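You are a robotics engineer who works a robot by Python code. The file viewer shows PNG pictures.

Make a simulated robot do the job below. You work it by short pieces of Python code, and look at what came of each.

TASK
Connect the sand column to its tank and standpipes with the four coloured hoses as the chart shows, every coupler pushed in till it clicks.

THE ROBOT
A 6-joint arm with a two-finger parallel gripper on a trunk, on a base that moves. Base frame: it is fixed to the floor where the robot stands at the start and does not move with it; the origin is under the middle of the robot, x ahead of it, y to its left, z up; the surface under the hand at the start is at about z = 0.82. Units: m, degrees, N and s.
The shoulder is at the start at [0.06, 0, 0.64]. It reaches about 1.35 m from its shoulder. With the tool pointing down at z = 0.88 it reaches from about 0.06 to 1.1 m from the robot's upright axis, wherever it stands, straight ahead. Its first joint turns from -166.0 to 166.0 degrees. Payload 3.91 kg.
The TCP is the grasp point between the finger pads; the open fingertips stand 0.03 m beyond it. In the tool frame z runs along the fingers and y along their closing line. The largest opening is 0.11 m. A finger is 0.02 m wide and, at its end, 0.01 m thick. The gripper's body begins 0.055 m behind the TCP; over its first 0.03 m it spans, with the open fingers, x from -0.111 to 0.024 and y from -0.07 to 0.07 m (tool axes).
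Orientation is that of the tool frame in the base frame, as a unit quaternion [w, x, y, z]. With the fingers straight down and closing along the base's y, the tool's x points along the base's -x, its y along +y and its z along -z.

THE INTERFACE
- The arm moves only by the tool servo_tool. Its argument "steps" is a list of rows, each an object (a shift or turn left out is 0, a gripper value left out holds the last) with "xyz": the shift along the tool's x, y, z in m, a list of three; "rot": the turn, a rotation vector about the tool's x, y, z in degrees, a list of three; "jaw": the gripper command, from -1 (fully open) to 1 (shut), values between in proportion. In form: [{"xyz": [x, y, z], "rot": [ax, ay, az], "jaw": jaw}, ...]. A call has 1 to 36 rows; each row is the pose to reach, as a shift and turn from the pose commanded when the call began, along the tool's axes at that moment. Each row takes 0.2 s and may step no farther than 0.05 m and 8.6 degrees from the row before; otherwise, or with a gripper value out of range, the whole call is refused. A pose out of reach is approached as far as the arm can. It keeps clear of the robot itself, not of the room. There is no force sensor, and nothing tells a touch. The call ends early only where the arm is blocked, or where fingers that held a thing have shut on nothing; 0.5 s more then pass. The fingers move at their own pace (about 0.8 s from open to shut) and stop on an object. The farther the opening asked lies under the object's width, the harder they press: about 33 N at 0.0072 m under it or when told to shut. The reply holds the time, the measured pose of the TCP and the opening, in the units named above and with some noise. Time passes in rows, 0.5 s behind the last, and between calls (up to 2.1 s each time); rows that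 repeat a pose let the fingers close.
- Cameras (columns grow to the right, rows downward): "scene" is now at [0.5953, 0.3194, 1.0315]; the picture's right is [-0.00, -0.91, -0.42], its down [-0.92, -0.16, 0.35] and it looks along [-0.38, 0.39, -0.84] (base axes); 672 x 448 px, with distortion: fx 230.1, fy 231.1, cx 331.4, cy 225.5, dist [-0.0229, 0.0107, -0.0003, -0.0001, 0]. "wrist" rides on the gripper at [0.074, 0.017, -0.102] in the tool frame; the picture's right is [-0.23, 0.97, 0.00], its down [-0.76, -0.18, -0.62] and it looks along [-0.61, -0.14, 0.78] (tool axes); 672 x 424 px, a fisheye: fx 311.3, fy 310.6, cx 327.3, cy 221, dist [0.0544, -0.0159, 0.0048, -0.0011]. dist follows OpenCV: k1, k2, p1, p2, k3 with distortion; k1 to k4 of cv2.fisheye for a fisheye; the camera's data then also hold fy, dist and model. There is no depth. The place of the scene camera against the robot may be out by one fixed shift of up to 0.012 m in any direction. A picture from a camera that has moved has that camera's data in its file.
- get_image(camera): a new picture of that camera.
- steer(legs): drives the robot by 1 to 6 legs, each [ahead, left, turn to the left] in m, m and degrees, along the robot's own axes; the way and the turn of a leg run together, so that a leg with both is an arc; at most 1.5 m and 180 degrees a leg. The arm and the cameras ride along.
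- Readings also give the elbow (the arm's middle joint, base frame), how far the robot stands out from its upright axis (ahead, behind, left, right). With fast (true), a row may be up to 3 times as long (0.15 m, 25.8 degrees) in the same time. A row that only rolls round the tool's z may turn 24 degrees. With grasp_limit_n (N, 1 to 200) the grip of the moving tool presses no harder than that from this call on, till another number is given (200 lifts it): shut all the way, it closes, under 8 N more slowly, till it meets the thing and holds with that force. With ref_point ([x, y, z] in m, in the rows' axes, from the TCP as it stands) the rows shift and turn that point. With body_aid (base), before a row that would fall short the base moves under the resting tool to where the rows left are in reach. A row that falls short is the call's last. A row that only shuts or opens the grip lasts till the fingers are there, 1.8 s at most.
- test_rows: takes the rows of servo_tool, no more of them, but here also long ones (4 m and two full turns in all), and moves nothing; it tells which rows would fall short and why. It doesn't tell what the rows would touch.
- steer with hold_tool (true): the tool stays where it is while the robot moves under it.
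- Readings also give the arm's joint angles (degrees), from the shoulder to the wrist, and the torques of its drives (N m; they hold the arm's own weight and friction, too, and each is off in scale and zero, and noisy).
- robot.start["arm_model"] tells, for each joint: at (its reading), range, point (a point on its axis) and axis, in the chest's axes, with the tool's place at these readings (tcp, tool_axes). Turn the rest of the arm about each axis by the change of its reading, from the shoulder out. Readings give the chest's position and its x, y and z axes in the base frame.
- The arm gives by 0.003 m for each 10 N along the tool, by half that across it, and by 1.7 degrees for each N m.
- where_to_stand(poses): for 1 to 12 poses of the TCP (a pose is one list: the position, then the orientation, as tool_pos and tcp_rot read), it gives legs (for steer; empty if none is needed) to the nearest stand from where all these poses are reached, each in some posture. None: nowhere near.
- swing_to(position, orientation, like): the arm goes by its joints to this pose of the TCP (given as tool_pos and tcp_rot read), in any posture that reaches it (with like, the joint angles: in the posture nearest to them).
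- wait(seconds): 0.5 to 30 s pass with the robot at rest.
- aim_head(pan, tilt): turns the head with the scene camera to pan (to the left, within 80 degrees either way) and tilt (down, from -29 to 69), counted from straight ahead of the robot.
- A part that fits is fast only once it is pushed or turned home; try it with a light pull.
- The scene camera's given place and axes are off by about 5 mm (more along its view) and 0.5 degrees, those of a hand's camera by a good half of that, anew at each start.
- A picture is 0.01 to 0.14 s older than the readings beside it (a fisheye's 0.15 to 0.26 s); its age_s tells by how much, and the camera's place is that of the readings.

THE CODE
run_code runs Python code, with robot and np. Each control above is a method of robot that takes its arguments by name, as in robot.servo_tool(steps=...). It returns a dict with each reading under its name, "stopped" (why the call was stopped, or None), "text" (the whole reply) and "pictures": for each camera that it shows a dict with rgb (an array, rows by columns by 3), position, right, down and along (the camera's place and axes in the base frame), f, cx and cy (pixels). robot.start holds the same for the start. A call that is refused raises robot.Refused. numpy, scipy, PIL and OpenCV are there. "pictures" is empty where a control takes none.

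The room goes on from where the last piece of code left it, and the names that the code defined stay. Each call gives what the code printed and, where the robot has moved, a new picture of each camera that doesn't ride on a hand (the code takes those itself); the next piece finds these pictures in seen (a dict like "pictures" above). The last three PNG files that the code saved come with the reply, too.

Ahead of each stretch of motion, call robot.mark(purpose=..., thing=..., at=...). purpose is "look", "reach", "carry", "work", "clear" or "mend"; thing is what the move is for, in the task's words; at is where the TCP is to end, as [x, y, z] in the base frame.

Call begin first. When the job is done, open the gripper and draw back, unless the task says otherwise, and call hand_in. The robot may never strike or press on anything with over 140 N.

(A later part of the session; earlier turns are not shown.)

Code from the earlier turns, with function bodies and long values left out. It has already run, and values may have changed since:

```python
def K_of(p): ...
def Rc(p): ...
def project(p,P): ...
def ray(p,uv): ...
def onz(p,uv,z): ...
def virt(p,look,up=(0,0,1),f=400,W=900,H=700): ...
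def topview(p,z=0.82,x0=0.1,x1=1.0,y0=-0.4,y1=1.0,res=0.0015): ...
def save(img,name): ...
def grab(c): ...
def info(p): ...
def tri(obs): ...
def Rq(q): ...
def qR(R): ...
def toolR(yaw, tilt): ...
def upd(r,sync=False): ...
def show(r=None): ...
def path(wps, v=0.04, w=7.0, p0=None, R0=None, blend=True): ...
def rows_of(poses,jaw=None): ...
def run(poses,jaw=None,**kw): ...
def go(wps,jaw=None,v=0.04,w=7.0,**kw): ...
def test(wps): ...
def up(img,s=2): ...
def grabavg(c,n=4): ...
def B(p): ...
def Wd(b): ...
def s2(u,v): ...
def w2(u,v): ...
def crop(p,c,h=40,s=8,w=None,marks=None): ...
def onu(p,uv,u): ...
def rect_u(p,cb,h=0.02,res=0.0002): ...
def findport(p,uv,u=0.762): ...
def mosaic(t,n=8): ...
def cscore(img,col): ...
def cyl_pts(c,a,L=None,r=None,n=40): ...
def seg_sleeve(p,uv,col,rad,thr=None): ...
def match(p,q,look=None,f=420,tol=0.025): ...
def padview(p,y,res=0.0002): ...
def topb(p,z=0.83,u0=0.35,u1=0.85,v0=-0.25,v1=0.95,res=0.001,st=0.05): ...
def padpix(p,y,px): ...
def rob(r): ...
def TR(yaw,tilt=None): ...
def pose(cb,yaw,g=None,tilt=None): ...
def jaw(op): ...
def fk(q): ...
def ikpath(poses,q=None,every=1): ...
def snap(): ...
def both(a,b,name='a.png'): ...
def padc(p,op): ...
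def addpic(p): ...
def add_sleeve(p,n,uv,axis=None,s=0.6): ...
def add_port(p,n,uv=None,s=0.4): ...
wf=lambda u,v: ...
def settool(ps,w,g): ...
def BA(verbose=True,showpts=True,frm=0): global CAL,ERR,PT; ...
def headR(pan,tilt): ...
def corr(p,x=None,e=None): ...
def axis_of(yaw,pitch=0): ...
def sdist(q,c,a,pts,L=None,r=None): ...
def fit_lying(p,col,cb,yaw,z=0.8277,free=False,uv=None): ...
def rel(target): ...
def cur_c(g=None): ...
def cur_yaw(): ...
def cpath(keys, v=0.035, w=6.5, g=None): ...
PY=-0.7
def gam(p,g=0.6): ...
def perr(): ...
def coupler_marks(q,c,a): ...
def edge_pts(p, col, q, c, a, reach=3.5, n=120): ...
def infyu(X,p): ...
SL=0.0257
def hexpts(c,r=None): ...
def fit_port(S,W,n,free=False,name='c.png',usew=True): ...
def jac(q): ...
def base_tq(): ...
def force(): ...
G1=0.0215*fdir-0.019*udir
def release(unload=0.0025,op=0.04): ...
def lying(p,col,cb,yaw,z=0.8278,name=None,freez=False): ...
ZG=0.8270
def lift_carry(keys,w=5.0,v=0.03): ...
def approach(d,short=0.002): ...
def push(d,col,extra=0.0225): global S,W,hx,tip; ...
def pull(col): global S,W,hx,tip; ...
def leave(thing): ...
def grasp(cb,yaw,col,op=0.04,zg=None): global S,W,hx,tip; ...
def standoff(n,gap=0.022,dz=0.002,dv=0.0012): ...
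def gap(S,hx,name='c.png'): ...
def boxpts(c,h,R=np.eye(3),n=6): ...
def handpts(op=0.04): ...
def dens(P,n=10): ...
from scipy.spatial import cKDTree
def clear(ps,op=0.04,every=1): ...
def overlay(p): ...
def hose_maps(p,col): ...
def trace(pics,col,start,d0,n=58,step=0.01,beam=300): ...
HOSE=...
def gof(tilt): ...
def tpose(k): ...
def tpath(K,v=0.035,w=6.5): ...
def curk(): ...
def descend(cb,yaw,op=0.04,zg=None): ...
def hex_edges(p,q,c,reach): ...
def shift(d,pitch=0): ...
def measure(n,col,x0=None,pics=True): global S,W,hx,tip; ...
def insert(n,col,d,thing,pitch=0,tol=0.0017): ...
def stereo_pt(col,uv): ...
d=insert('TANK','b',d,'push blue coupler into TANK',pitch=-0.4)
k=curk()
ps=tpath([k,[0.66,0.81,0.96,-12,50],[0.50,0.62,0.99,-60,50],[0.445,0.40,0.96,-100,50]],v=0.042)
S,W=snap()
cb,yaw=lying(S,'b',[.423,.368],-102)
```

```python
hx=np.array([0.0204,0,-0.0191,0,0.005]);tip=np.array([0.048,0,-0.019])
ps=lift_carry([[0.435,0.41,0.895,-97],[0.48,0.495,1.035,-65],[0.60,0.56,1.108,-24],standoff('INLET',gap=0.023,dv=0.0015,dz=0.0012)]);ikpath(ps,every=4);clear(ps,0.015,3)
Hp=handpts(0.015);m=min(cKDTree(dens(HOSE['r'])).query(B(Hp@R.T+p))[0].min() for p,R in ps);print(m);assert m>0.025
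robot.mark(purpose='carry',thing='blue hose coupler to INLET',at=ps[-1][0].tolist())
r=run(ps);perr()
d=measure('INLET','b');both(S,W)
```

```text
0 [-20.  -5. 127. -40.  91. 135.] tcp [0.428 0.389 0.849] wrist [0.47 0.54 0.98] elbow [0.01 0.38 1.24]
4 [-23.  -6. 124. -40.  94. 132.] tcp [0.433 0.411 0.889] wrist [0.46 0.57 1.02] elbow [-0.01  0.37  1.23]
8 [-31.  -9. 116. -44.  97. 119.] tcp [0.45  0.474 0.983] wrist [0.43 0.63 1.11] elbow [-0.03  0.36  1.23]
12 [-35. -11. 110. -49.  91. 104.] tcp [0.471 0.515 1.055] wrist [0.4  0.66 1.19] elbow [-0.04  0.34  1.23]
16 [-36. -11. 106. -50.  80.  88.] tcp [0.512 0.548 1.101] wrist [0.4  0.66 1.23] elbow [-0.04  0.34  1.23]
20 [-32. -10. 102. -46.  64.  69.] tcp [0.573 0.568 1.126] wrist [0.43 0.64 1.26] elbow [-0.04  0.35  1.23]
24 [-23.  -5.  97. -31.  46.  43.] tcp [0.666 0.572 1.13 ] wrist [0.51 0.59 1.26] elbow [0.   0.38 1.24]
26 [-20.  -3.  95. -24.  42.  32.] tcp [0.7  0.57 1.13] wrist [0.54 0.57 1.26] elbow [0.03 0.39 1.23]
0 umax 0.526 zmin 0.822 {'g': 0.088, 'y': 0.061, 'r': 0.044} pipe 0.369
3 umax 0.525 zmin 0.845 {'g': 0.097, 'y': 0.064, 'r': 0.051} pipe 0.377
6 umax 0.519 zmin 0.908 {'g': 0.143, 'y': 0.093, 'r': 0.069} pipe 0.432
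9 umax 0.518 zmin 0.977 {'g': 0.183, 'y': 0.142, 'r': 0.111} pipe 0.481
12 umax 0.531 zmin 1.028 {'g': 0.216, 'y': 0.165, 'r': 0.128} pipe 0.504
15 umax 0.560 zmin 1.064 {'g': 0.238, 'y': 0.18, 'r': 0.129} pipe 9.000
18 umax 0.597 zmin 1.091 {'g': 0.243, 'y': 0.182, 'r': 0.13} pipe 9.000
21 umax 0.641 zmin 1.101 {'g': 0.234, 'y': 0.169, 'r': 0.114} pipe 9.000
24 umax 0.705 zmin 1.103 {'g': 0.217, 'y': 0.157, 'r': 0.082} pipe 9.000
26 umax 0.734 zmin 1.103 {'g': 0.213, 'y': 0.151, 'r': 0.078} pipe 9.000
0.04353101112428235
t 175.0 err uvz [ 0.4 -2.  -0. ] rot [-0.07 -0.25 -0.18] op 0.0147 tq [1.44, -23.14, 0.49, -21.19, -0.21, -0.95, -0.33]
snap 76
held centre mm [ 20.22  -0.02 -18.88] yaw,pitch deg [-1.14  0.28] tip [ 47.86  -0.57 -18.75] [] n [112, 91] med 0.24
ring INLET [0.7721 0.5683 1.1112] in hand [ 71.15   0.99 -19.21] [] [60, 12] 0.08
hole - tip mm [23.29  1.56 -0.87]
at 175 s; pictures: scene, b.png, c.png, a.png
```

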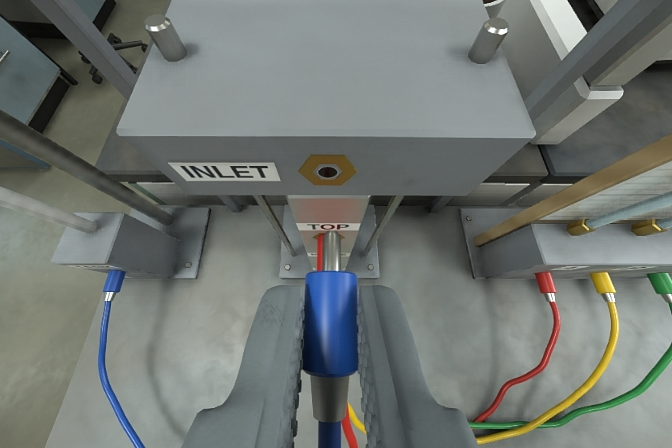

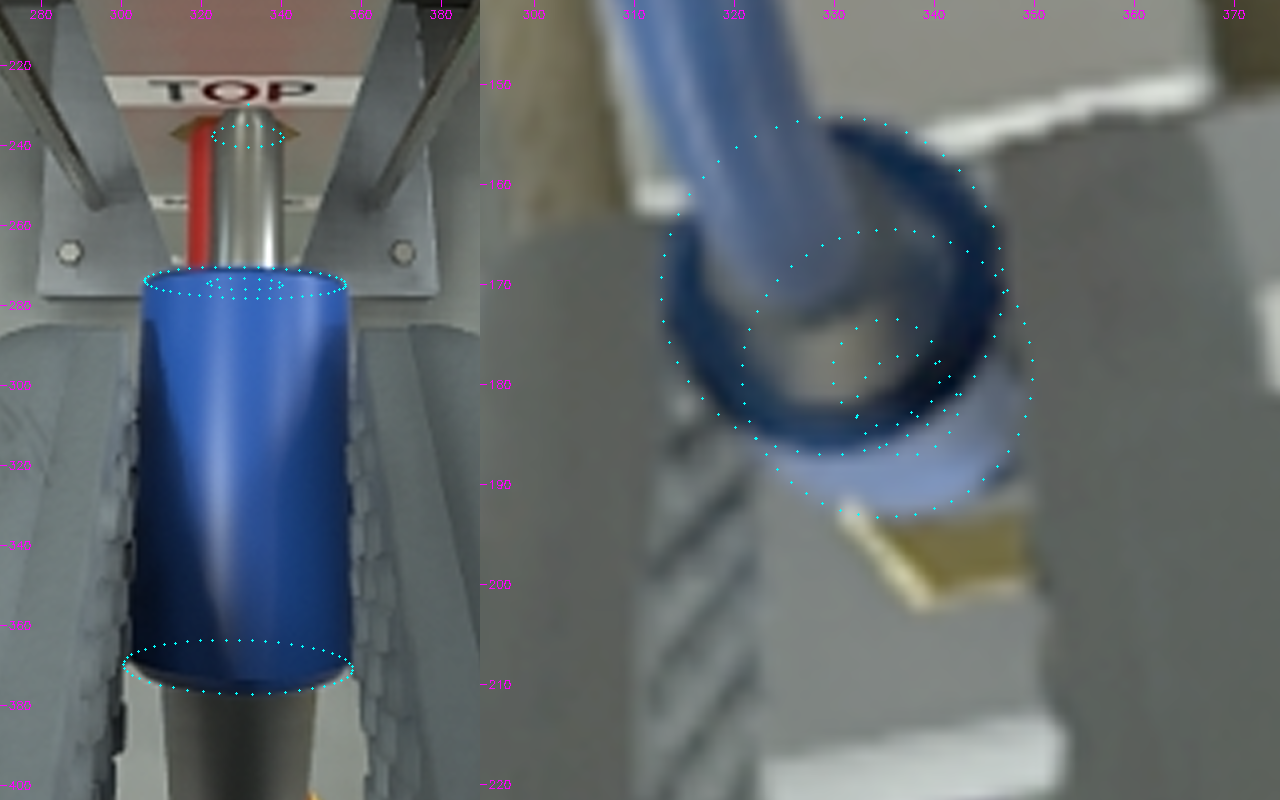

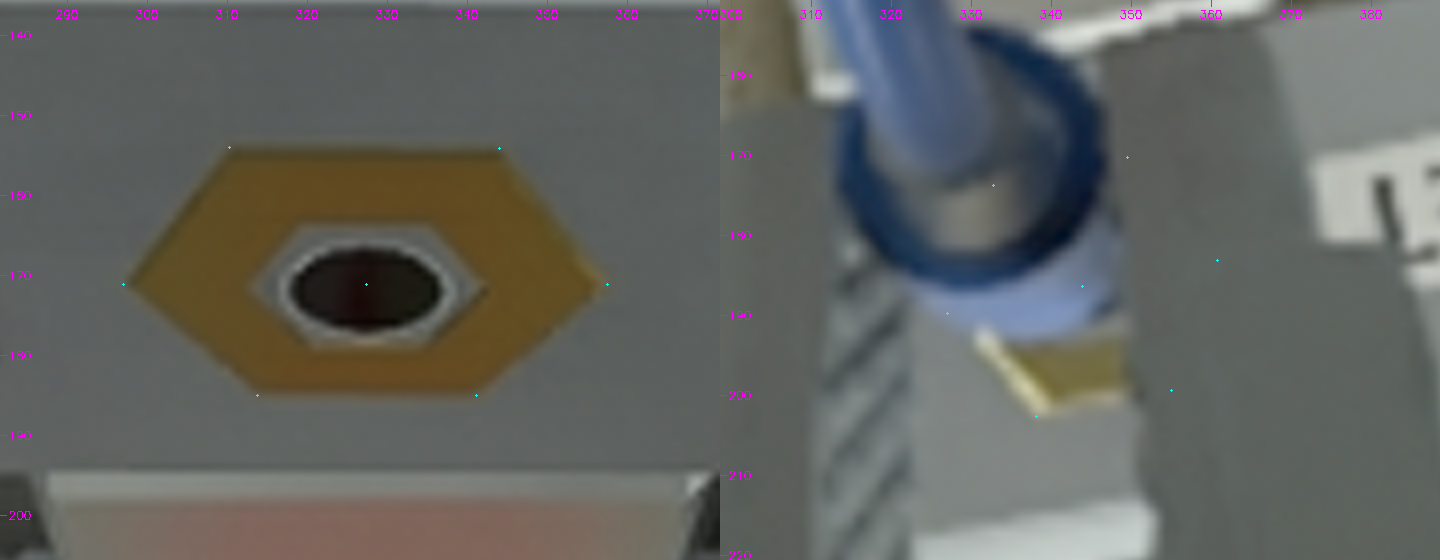

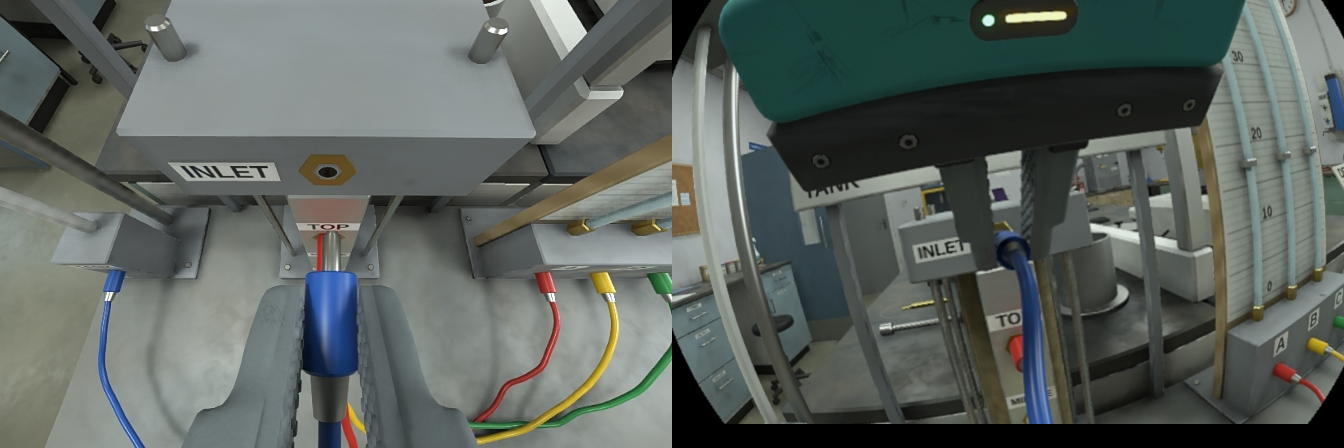

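```python
d=insert('INLET','b',d*[1,0.7,0.7],'push blue coupler into INLET')
```

```text
t 176.1 err uvz [ 0.9 -0.9  0.4] rot [-0.02 -0.26 -0.28] op 0.0147 tq [1.53, -25.95, 0.88, -21.65, -0.25, -1.02, -0.3]
snap 77
held centre mm [ 20.24  -0.03 -18.93] yaw,pitch deg [-0.92  0.86] tip [ 47.89  -0.47 -18.52] [] n [113, 91] med 0.23
ring INLET [0.773  0.5687 1.1119] in hand [ 50.29  -0.8  -18.56] [] [60, 15] 0.11
hole - tip mm [ 2.4  -0.33 -0.44]
t 178.0 err uvz [-7.3 -0.8  1.6] rot [-0.02  0.47 -0.16] op 0.0147 tq [4.91, -18.75, 0.95, -25.66, -1.17, -4.23, -0.26]
force by hand uvz N [21.8  1.2  1.4]
snap 78
held centre mm [ 20.13  -0.04 -19.  ] yaw,pitch deg [-0.88 -0.07] tip [ 47.77  -0.47 -19.04] [] n [111, 91] med 0.31
gap mm [0.17 0.37]
t 179.0 err uvz [ 3.  -1.8  0.2] rot [-0.15 -0.62 -0.17] op 0.0146 tq [-0.24, -29.71, 1.4, -19.61, 0.15, -0.04, -0.26]
force by hand uvz N [-6.7  0.4 -1.2]
snap 79
held centre mm [ 20.15   0.   -19.01] yaw,pitch deg [-0.89  0.03] tip [ 47.8   -0.42 -18.99] [] n [111, 91] med 0.32
gap mm [0.2  0.25]
at 179 s; pictures: scene, c.png, a.png, b.png
```

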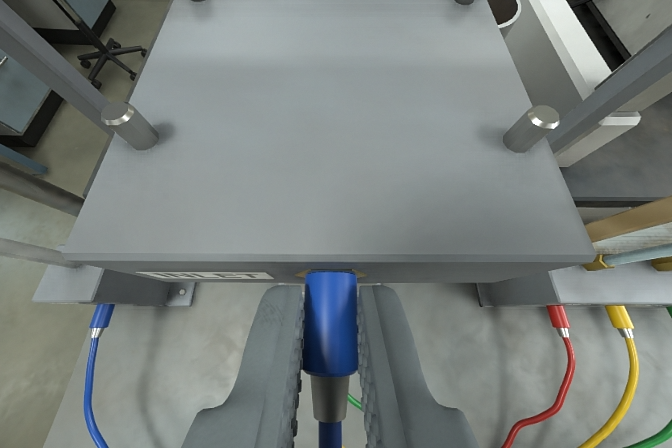

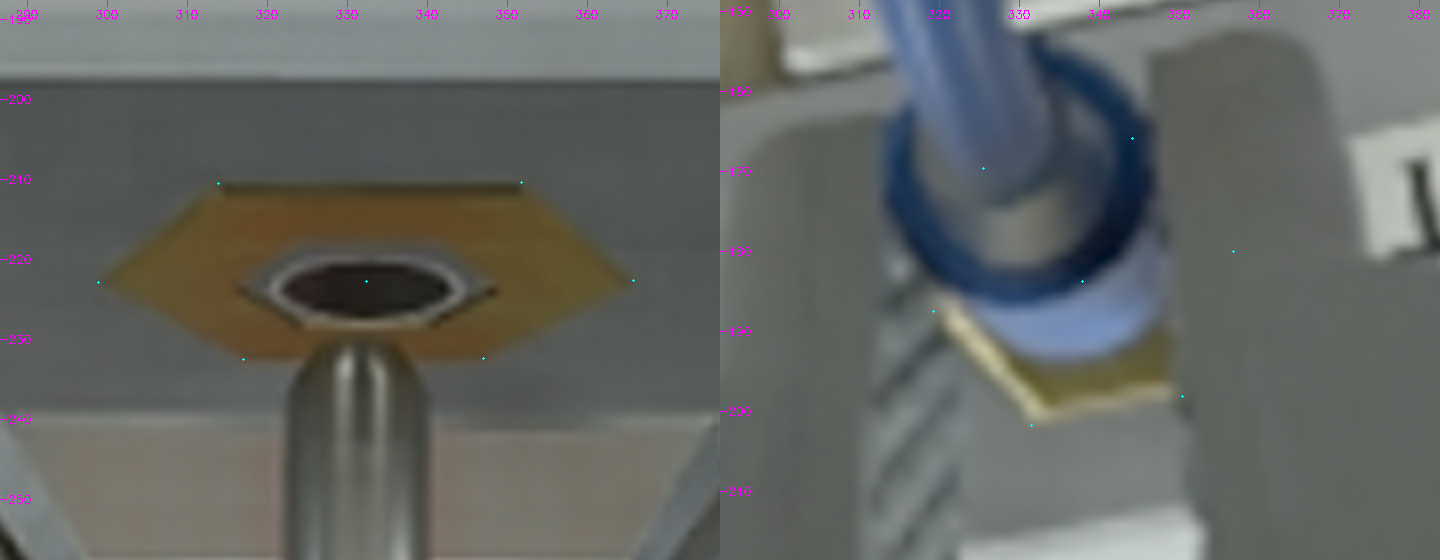

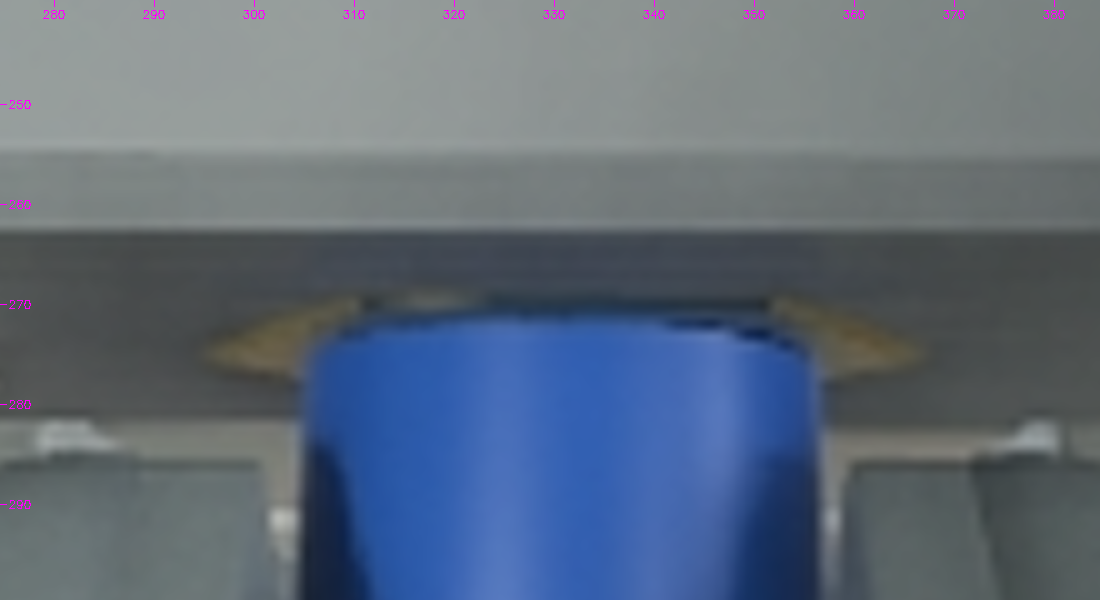

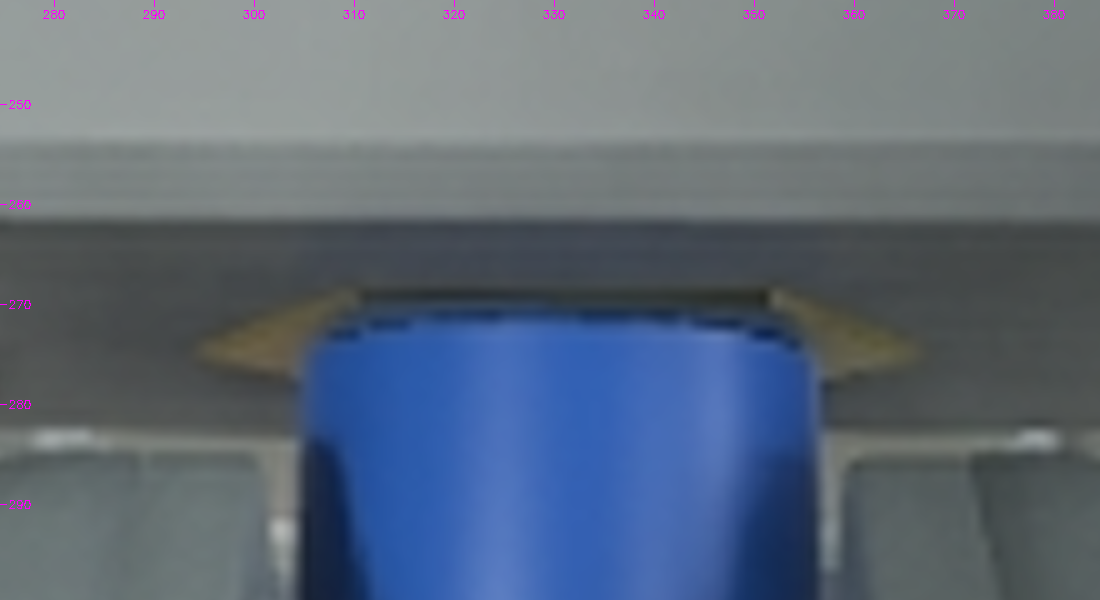

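```python
ps=[shift([0.003,0,0]),shift([0.003,0,0]),shift([0.0,0,0.003]),shift([-0.012,0,0.014]),shift([-0.03,0,0.028])]
k=curk()+[-0.03,0,0.028,0,0]
p2=tpath([k,[0.66,0.56,1.165,PY,53],[0.49,0.49,1.17,PY,63]],v=0.035)
robot.mark(purpose='clear',thing='blue coupler in INLET',at=p2[-1][0].tolist())
r=run(ps+p2,[jaw(0.04)]*5+[-1.0]*len(p2));perr()
S,W=snap();save(up(S['rgb']),'a.png')
q=corr(S);t=[]
for n,col in [('INLET','b'),('TOP','r'),('MID','y'),('BOT','g'),('TANK','b'),('A','r'),('B','y'),('C','g')]:
    c=PT[n]-axis_of(PY)*SL/2+[0,0,0.001];t.append(crop(S,project(q,c)[0],16,10,16,marks=project(q,cyl_pts(c,axis_of(PY),n=20))))
save(mosaic(t,4),'b.png')
```

```text
t 183.0 err uvz [-0.8 -2.  -0.5] rot [ 0.17 -0.1   0.13] op 0.1096 tq [0.73, 2.84, 0.92, -20.73, -0.34, -1.02, -0.29]
snap 80
at 183 s; pictures: scene, a.png, b.png
```

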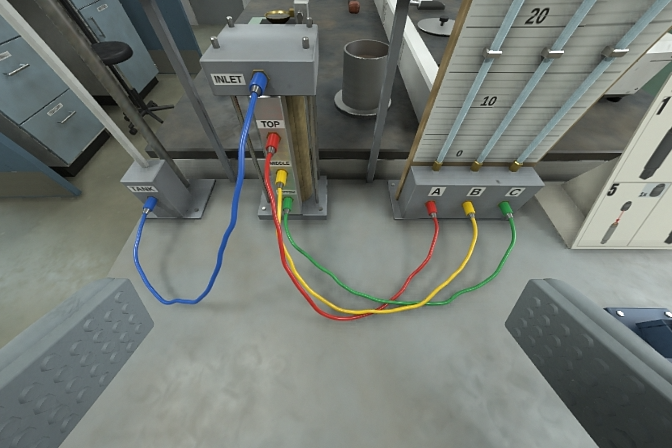

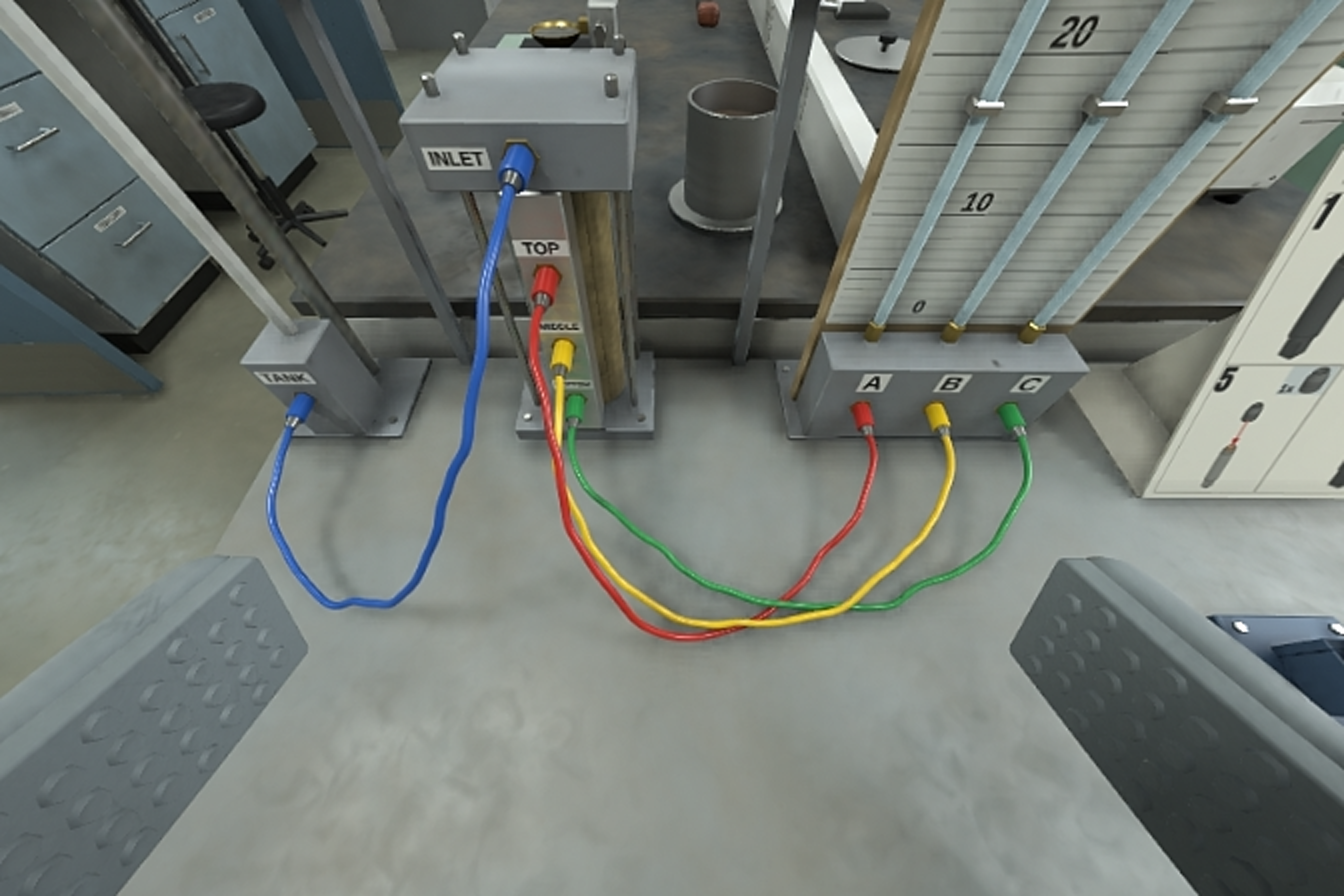

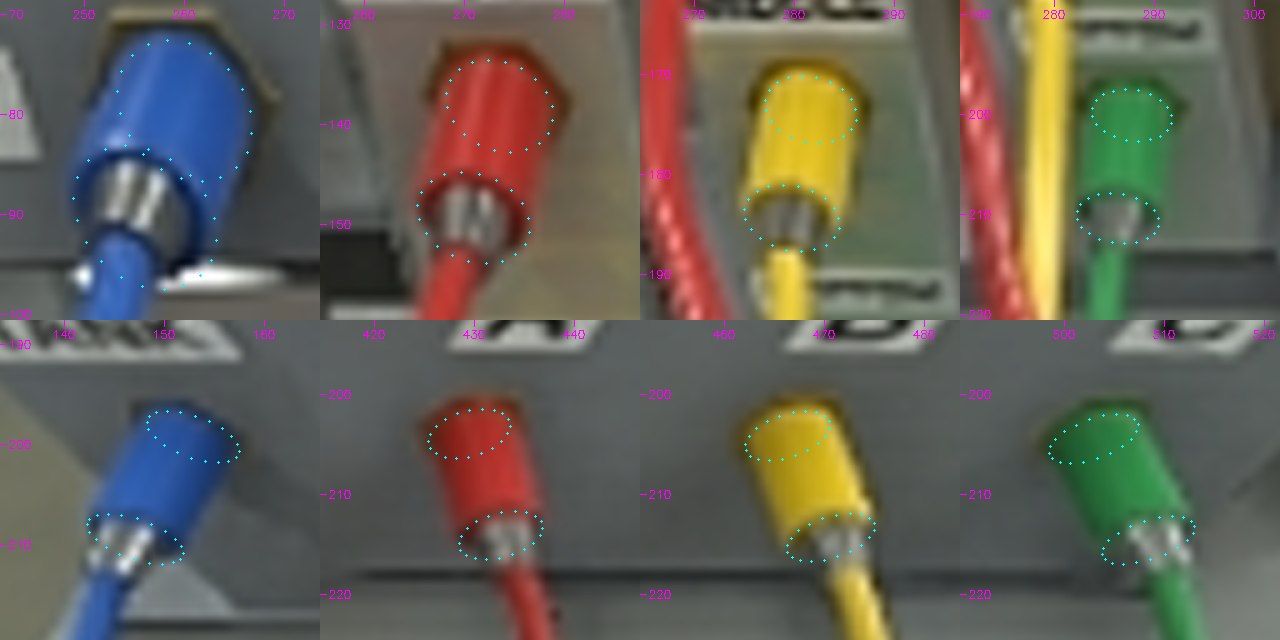

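Request:
hand_in()

```text
Handed in.
```

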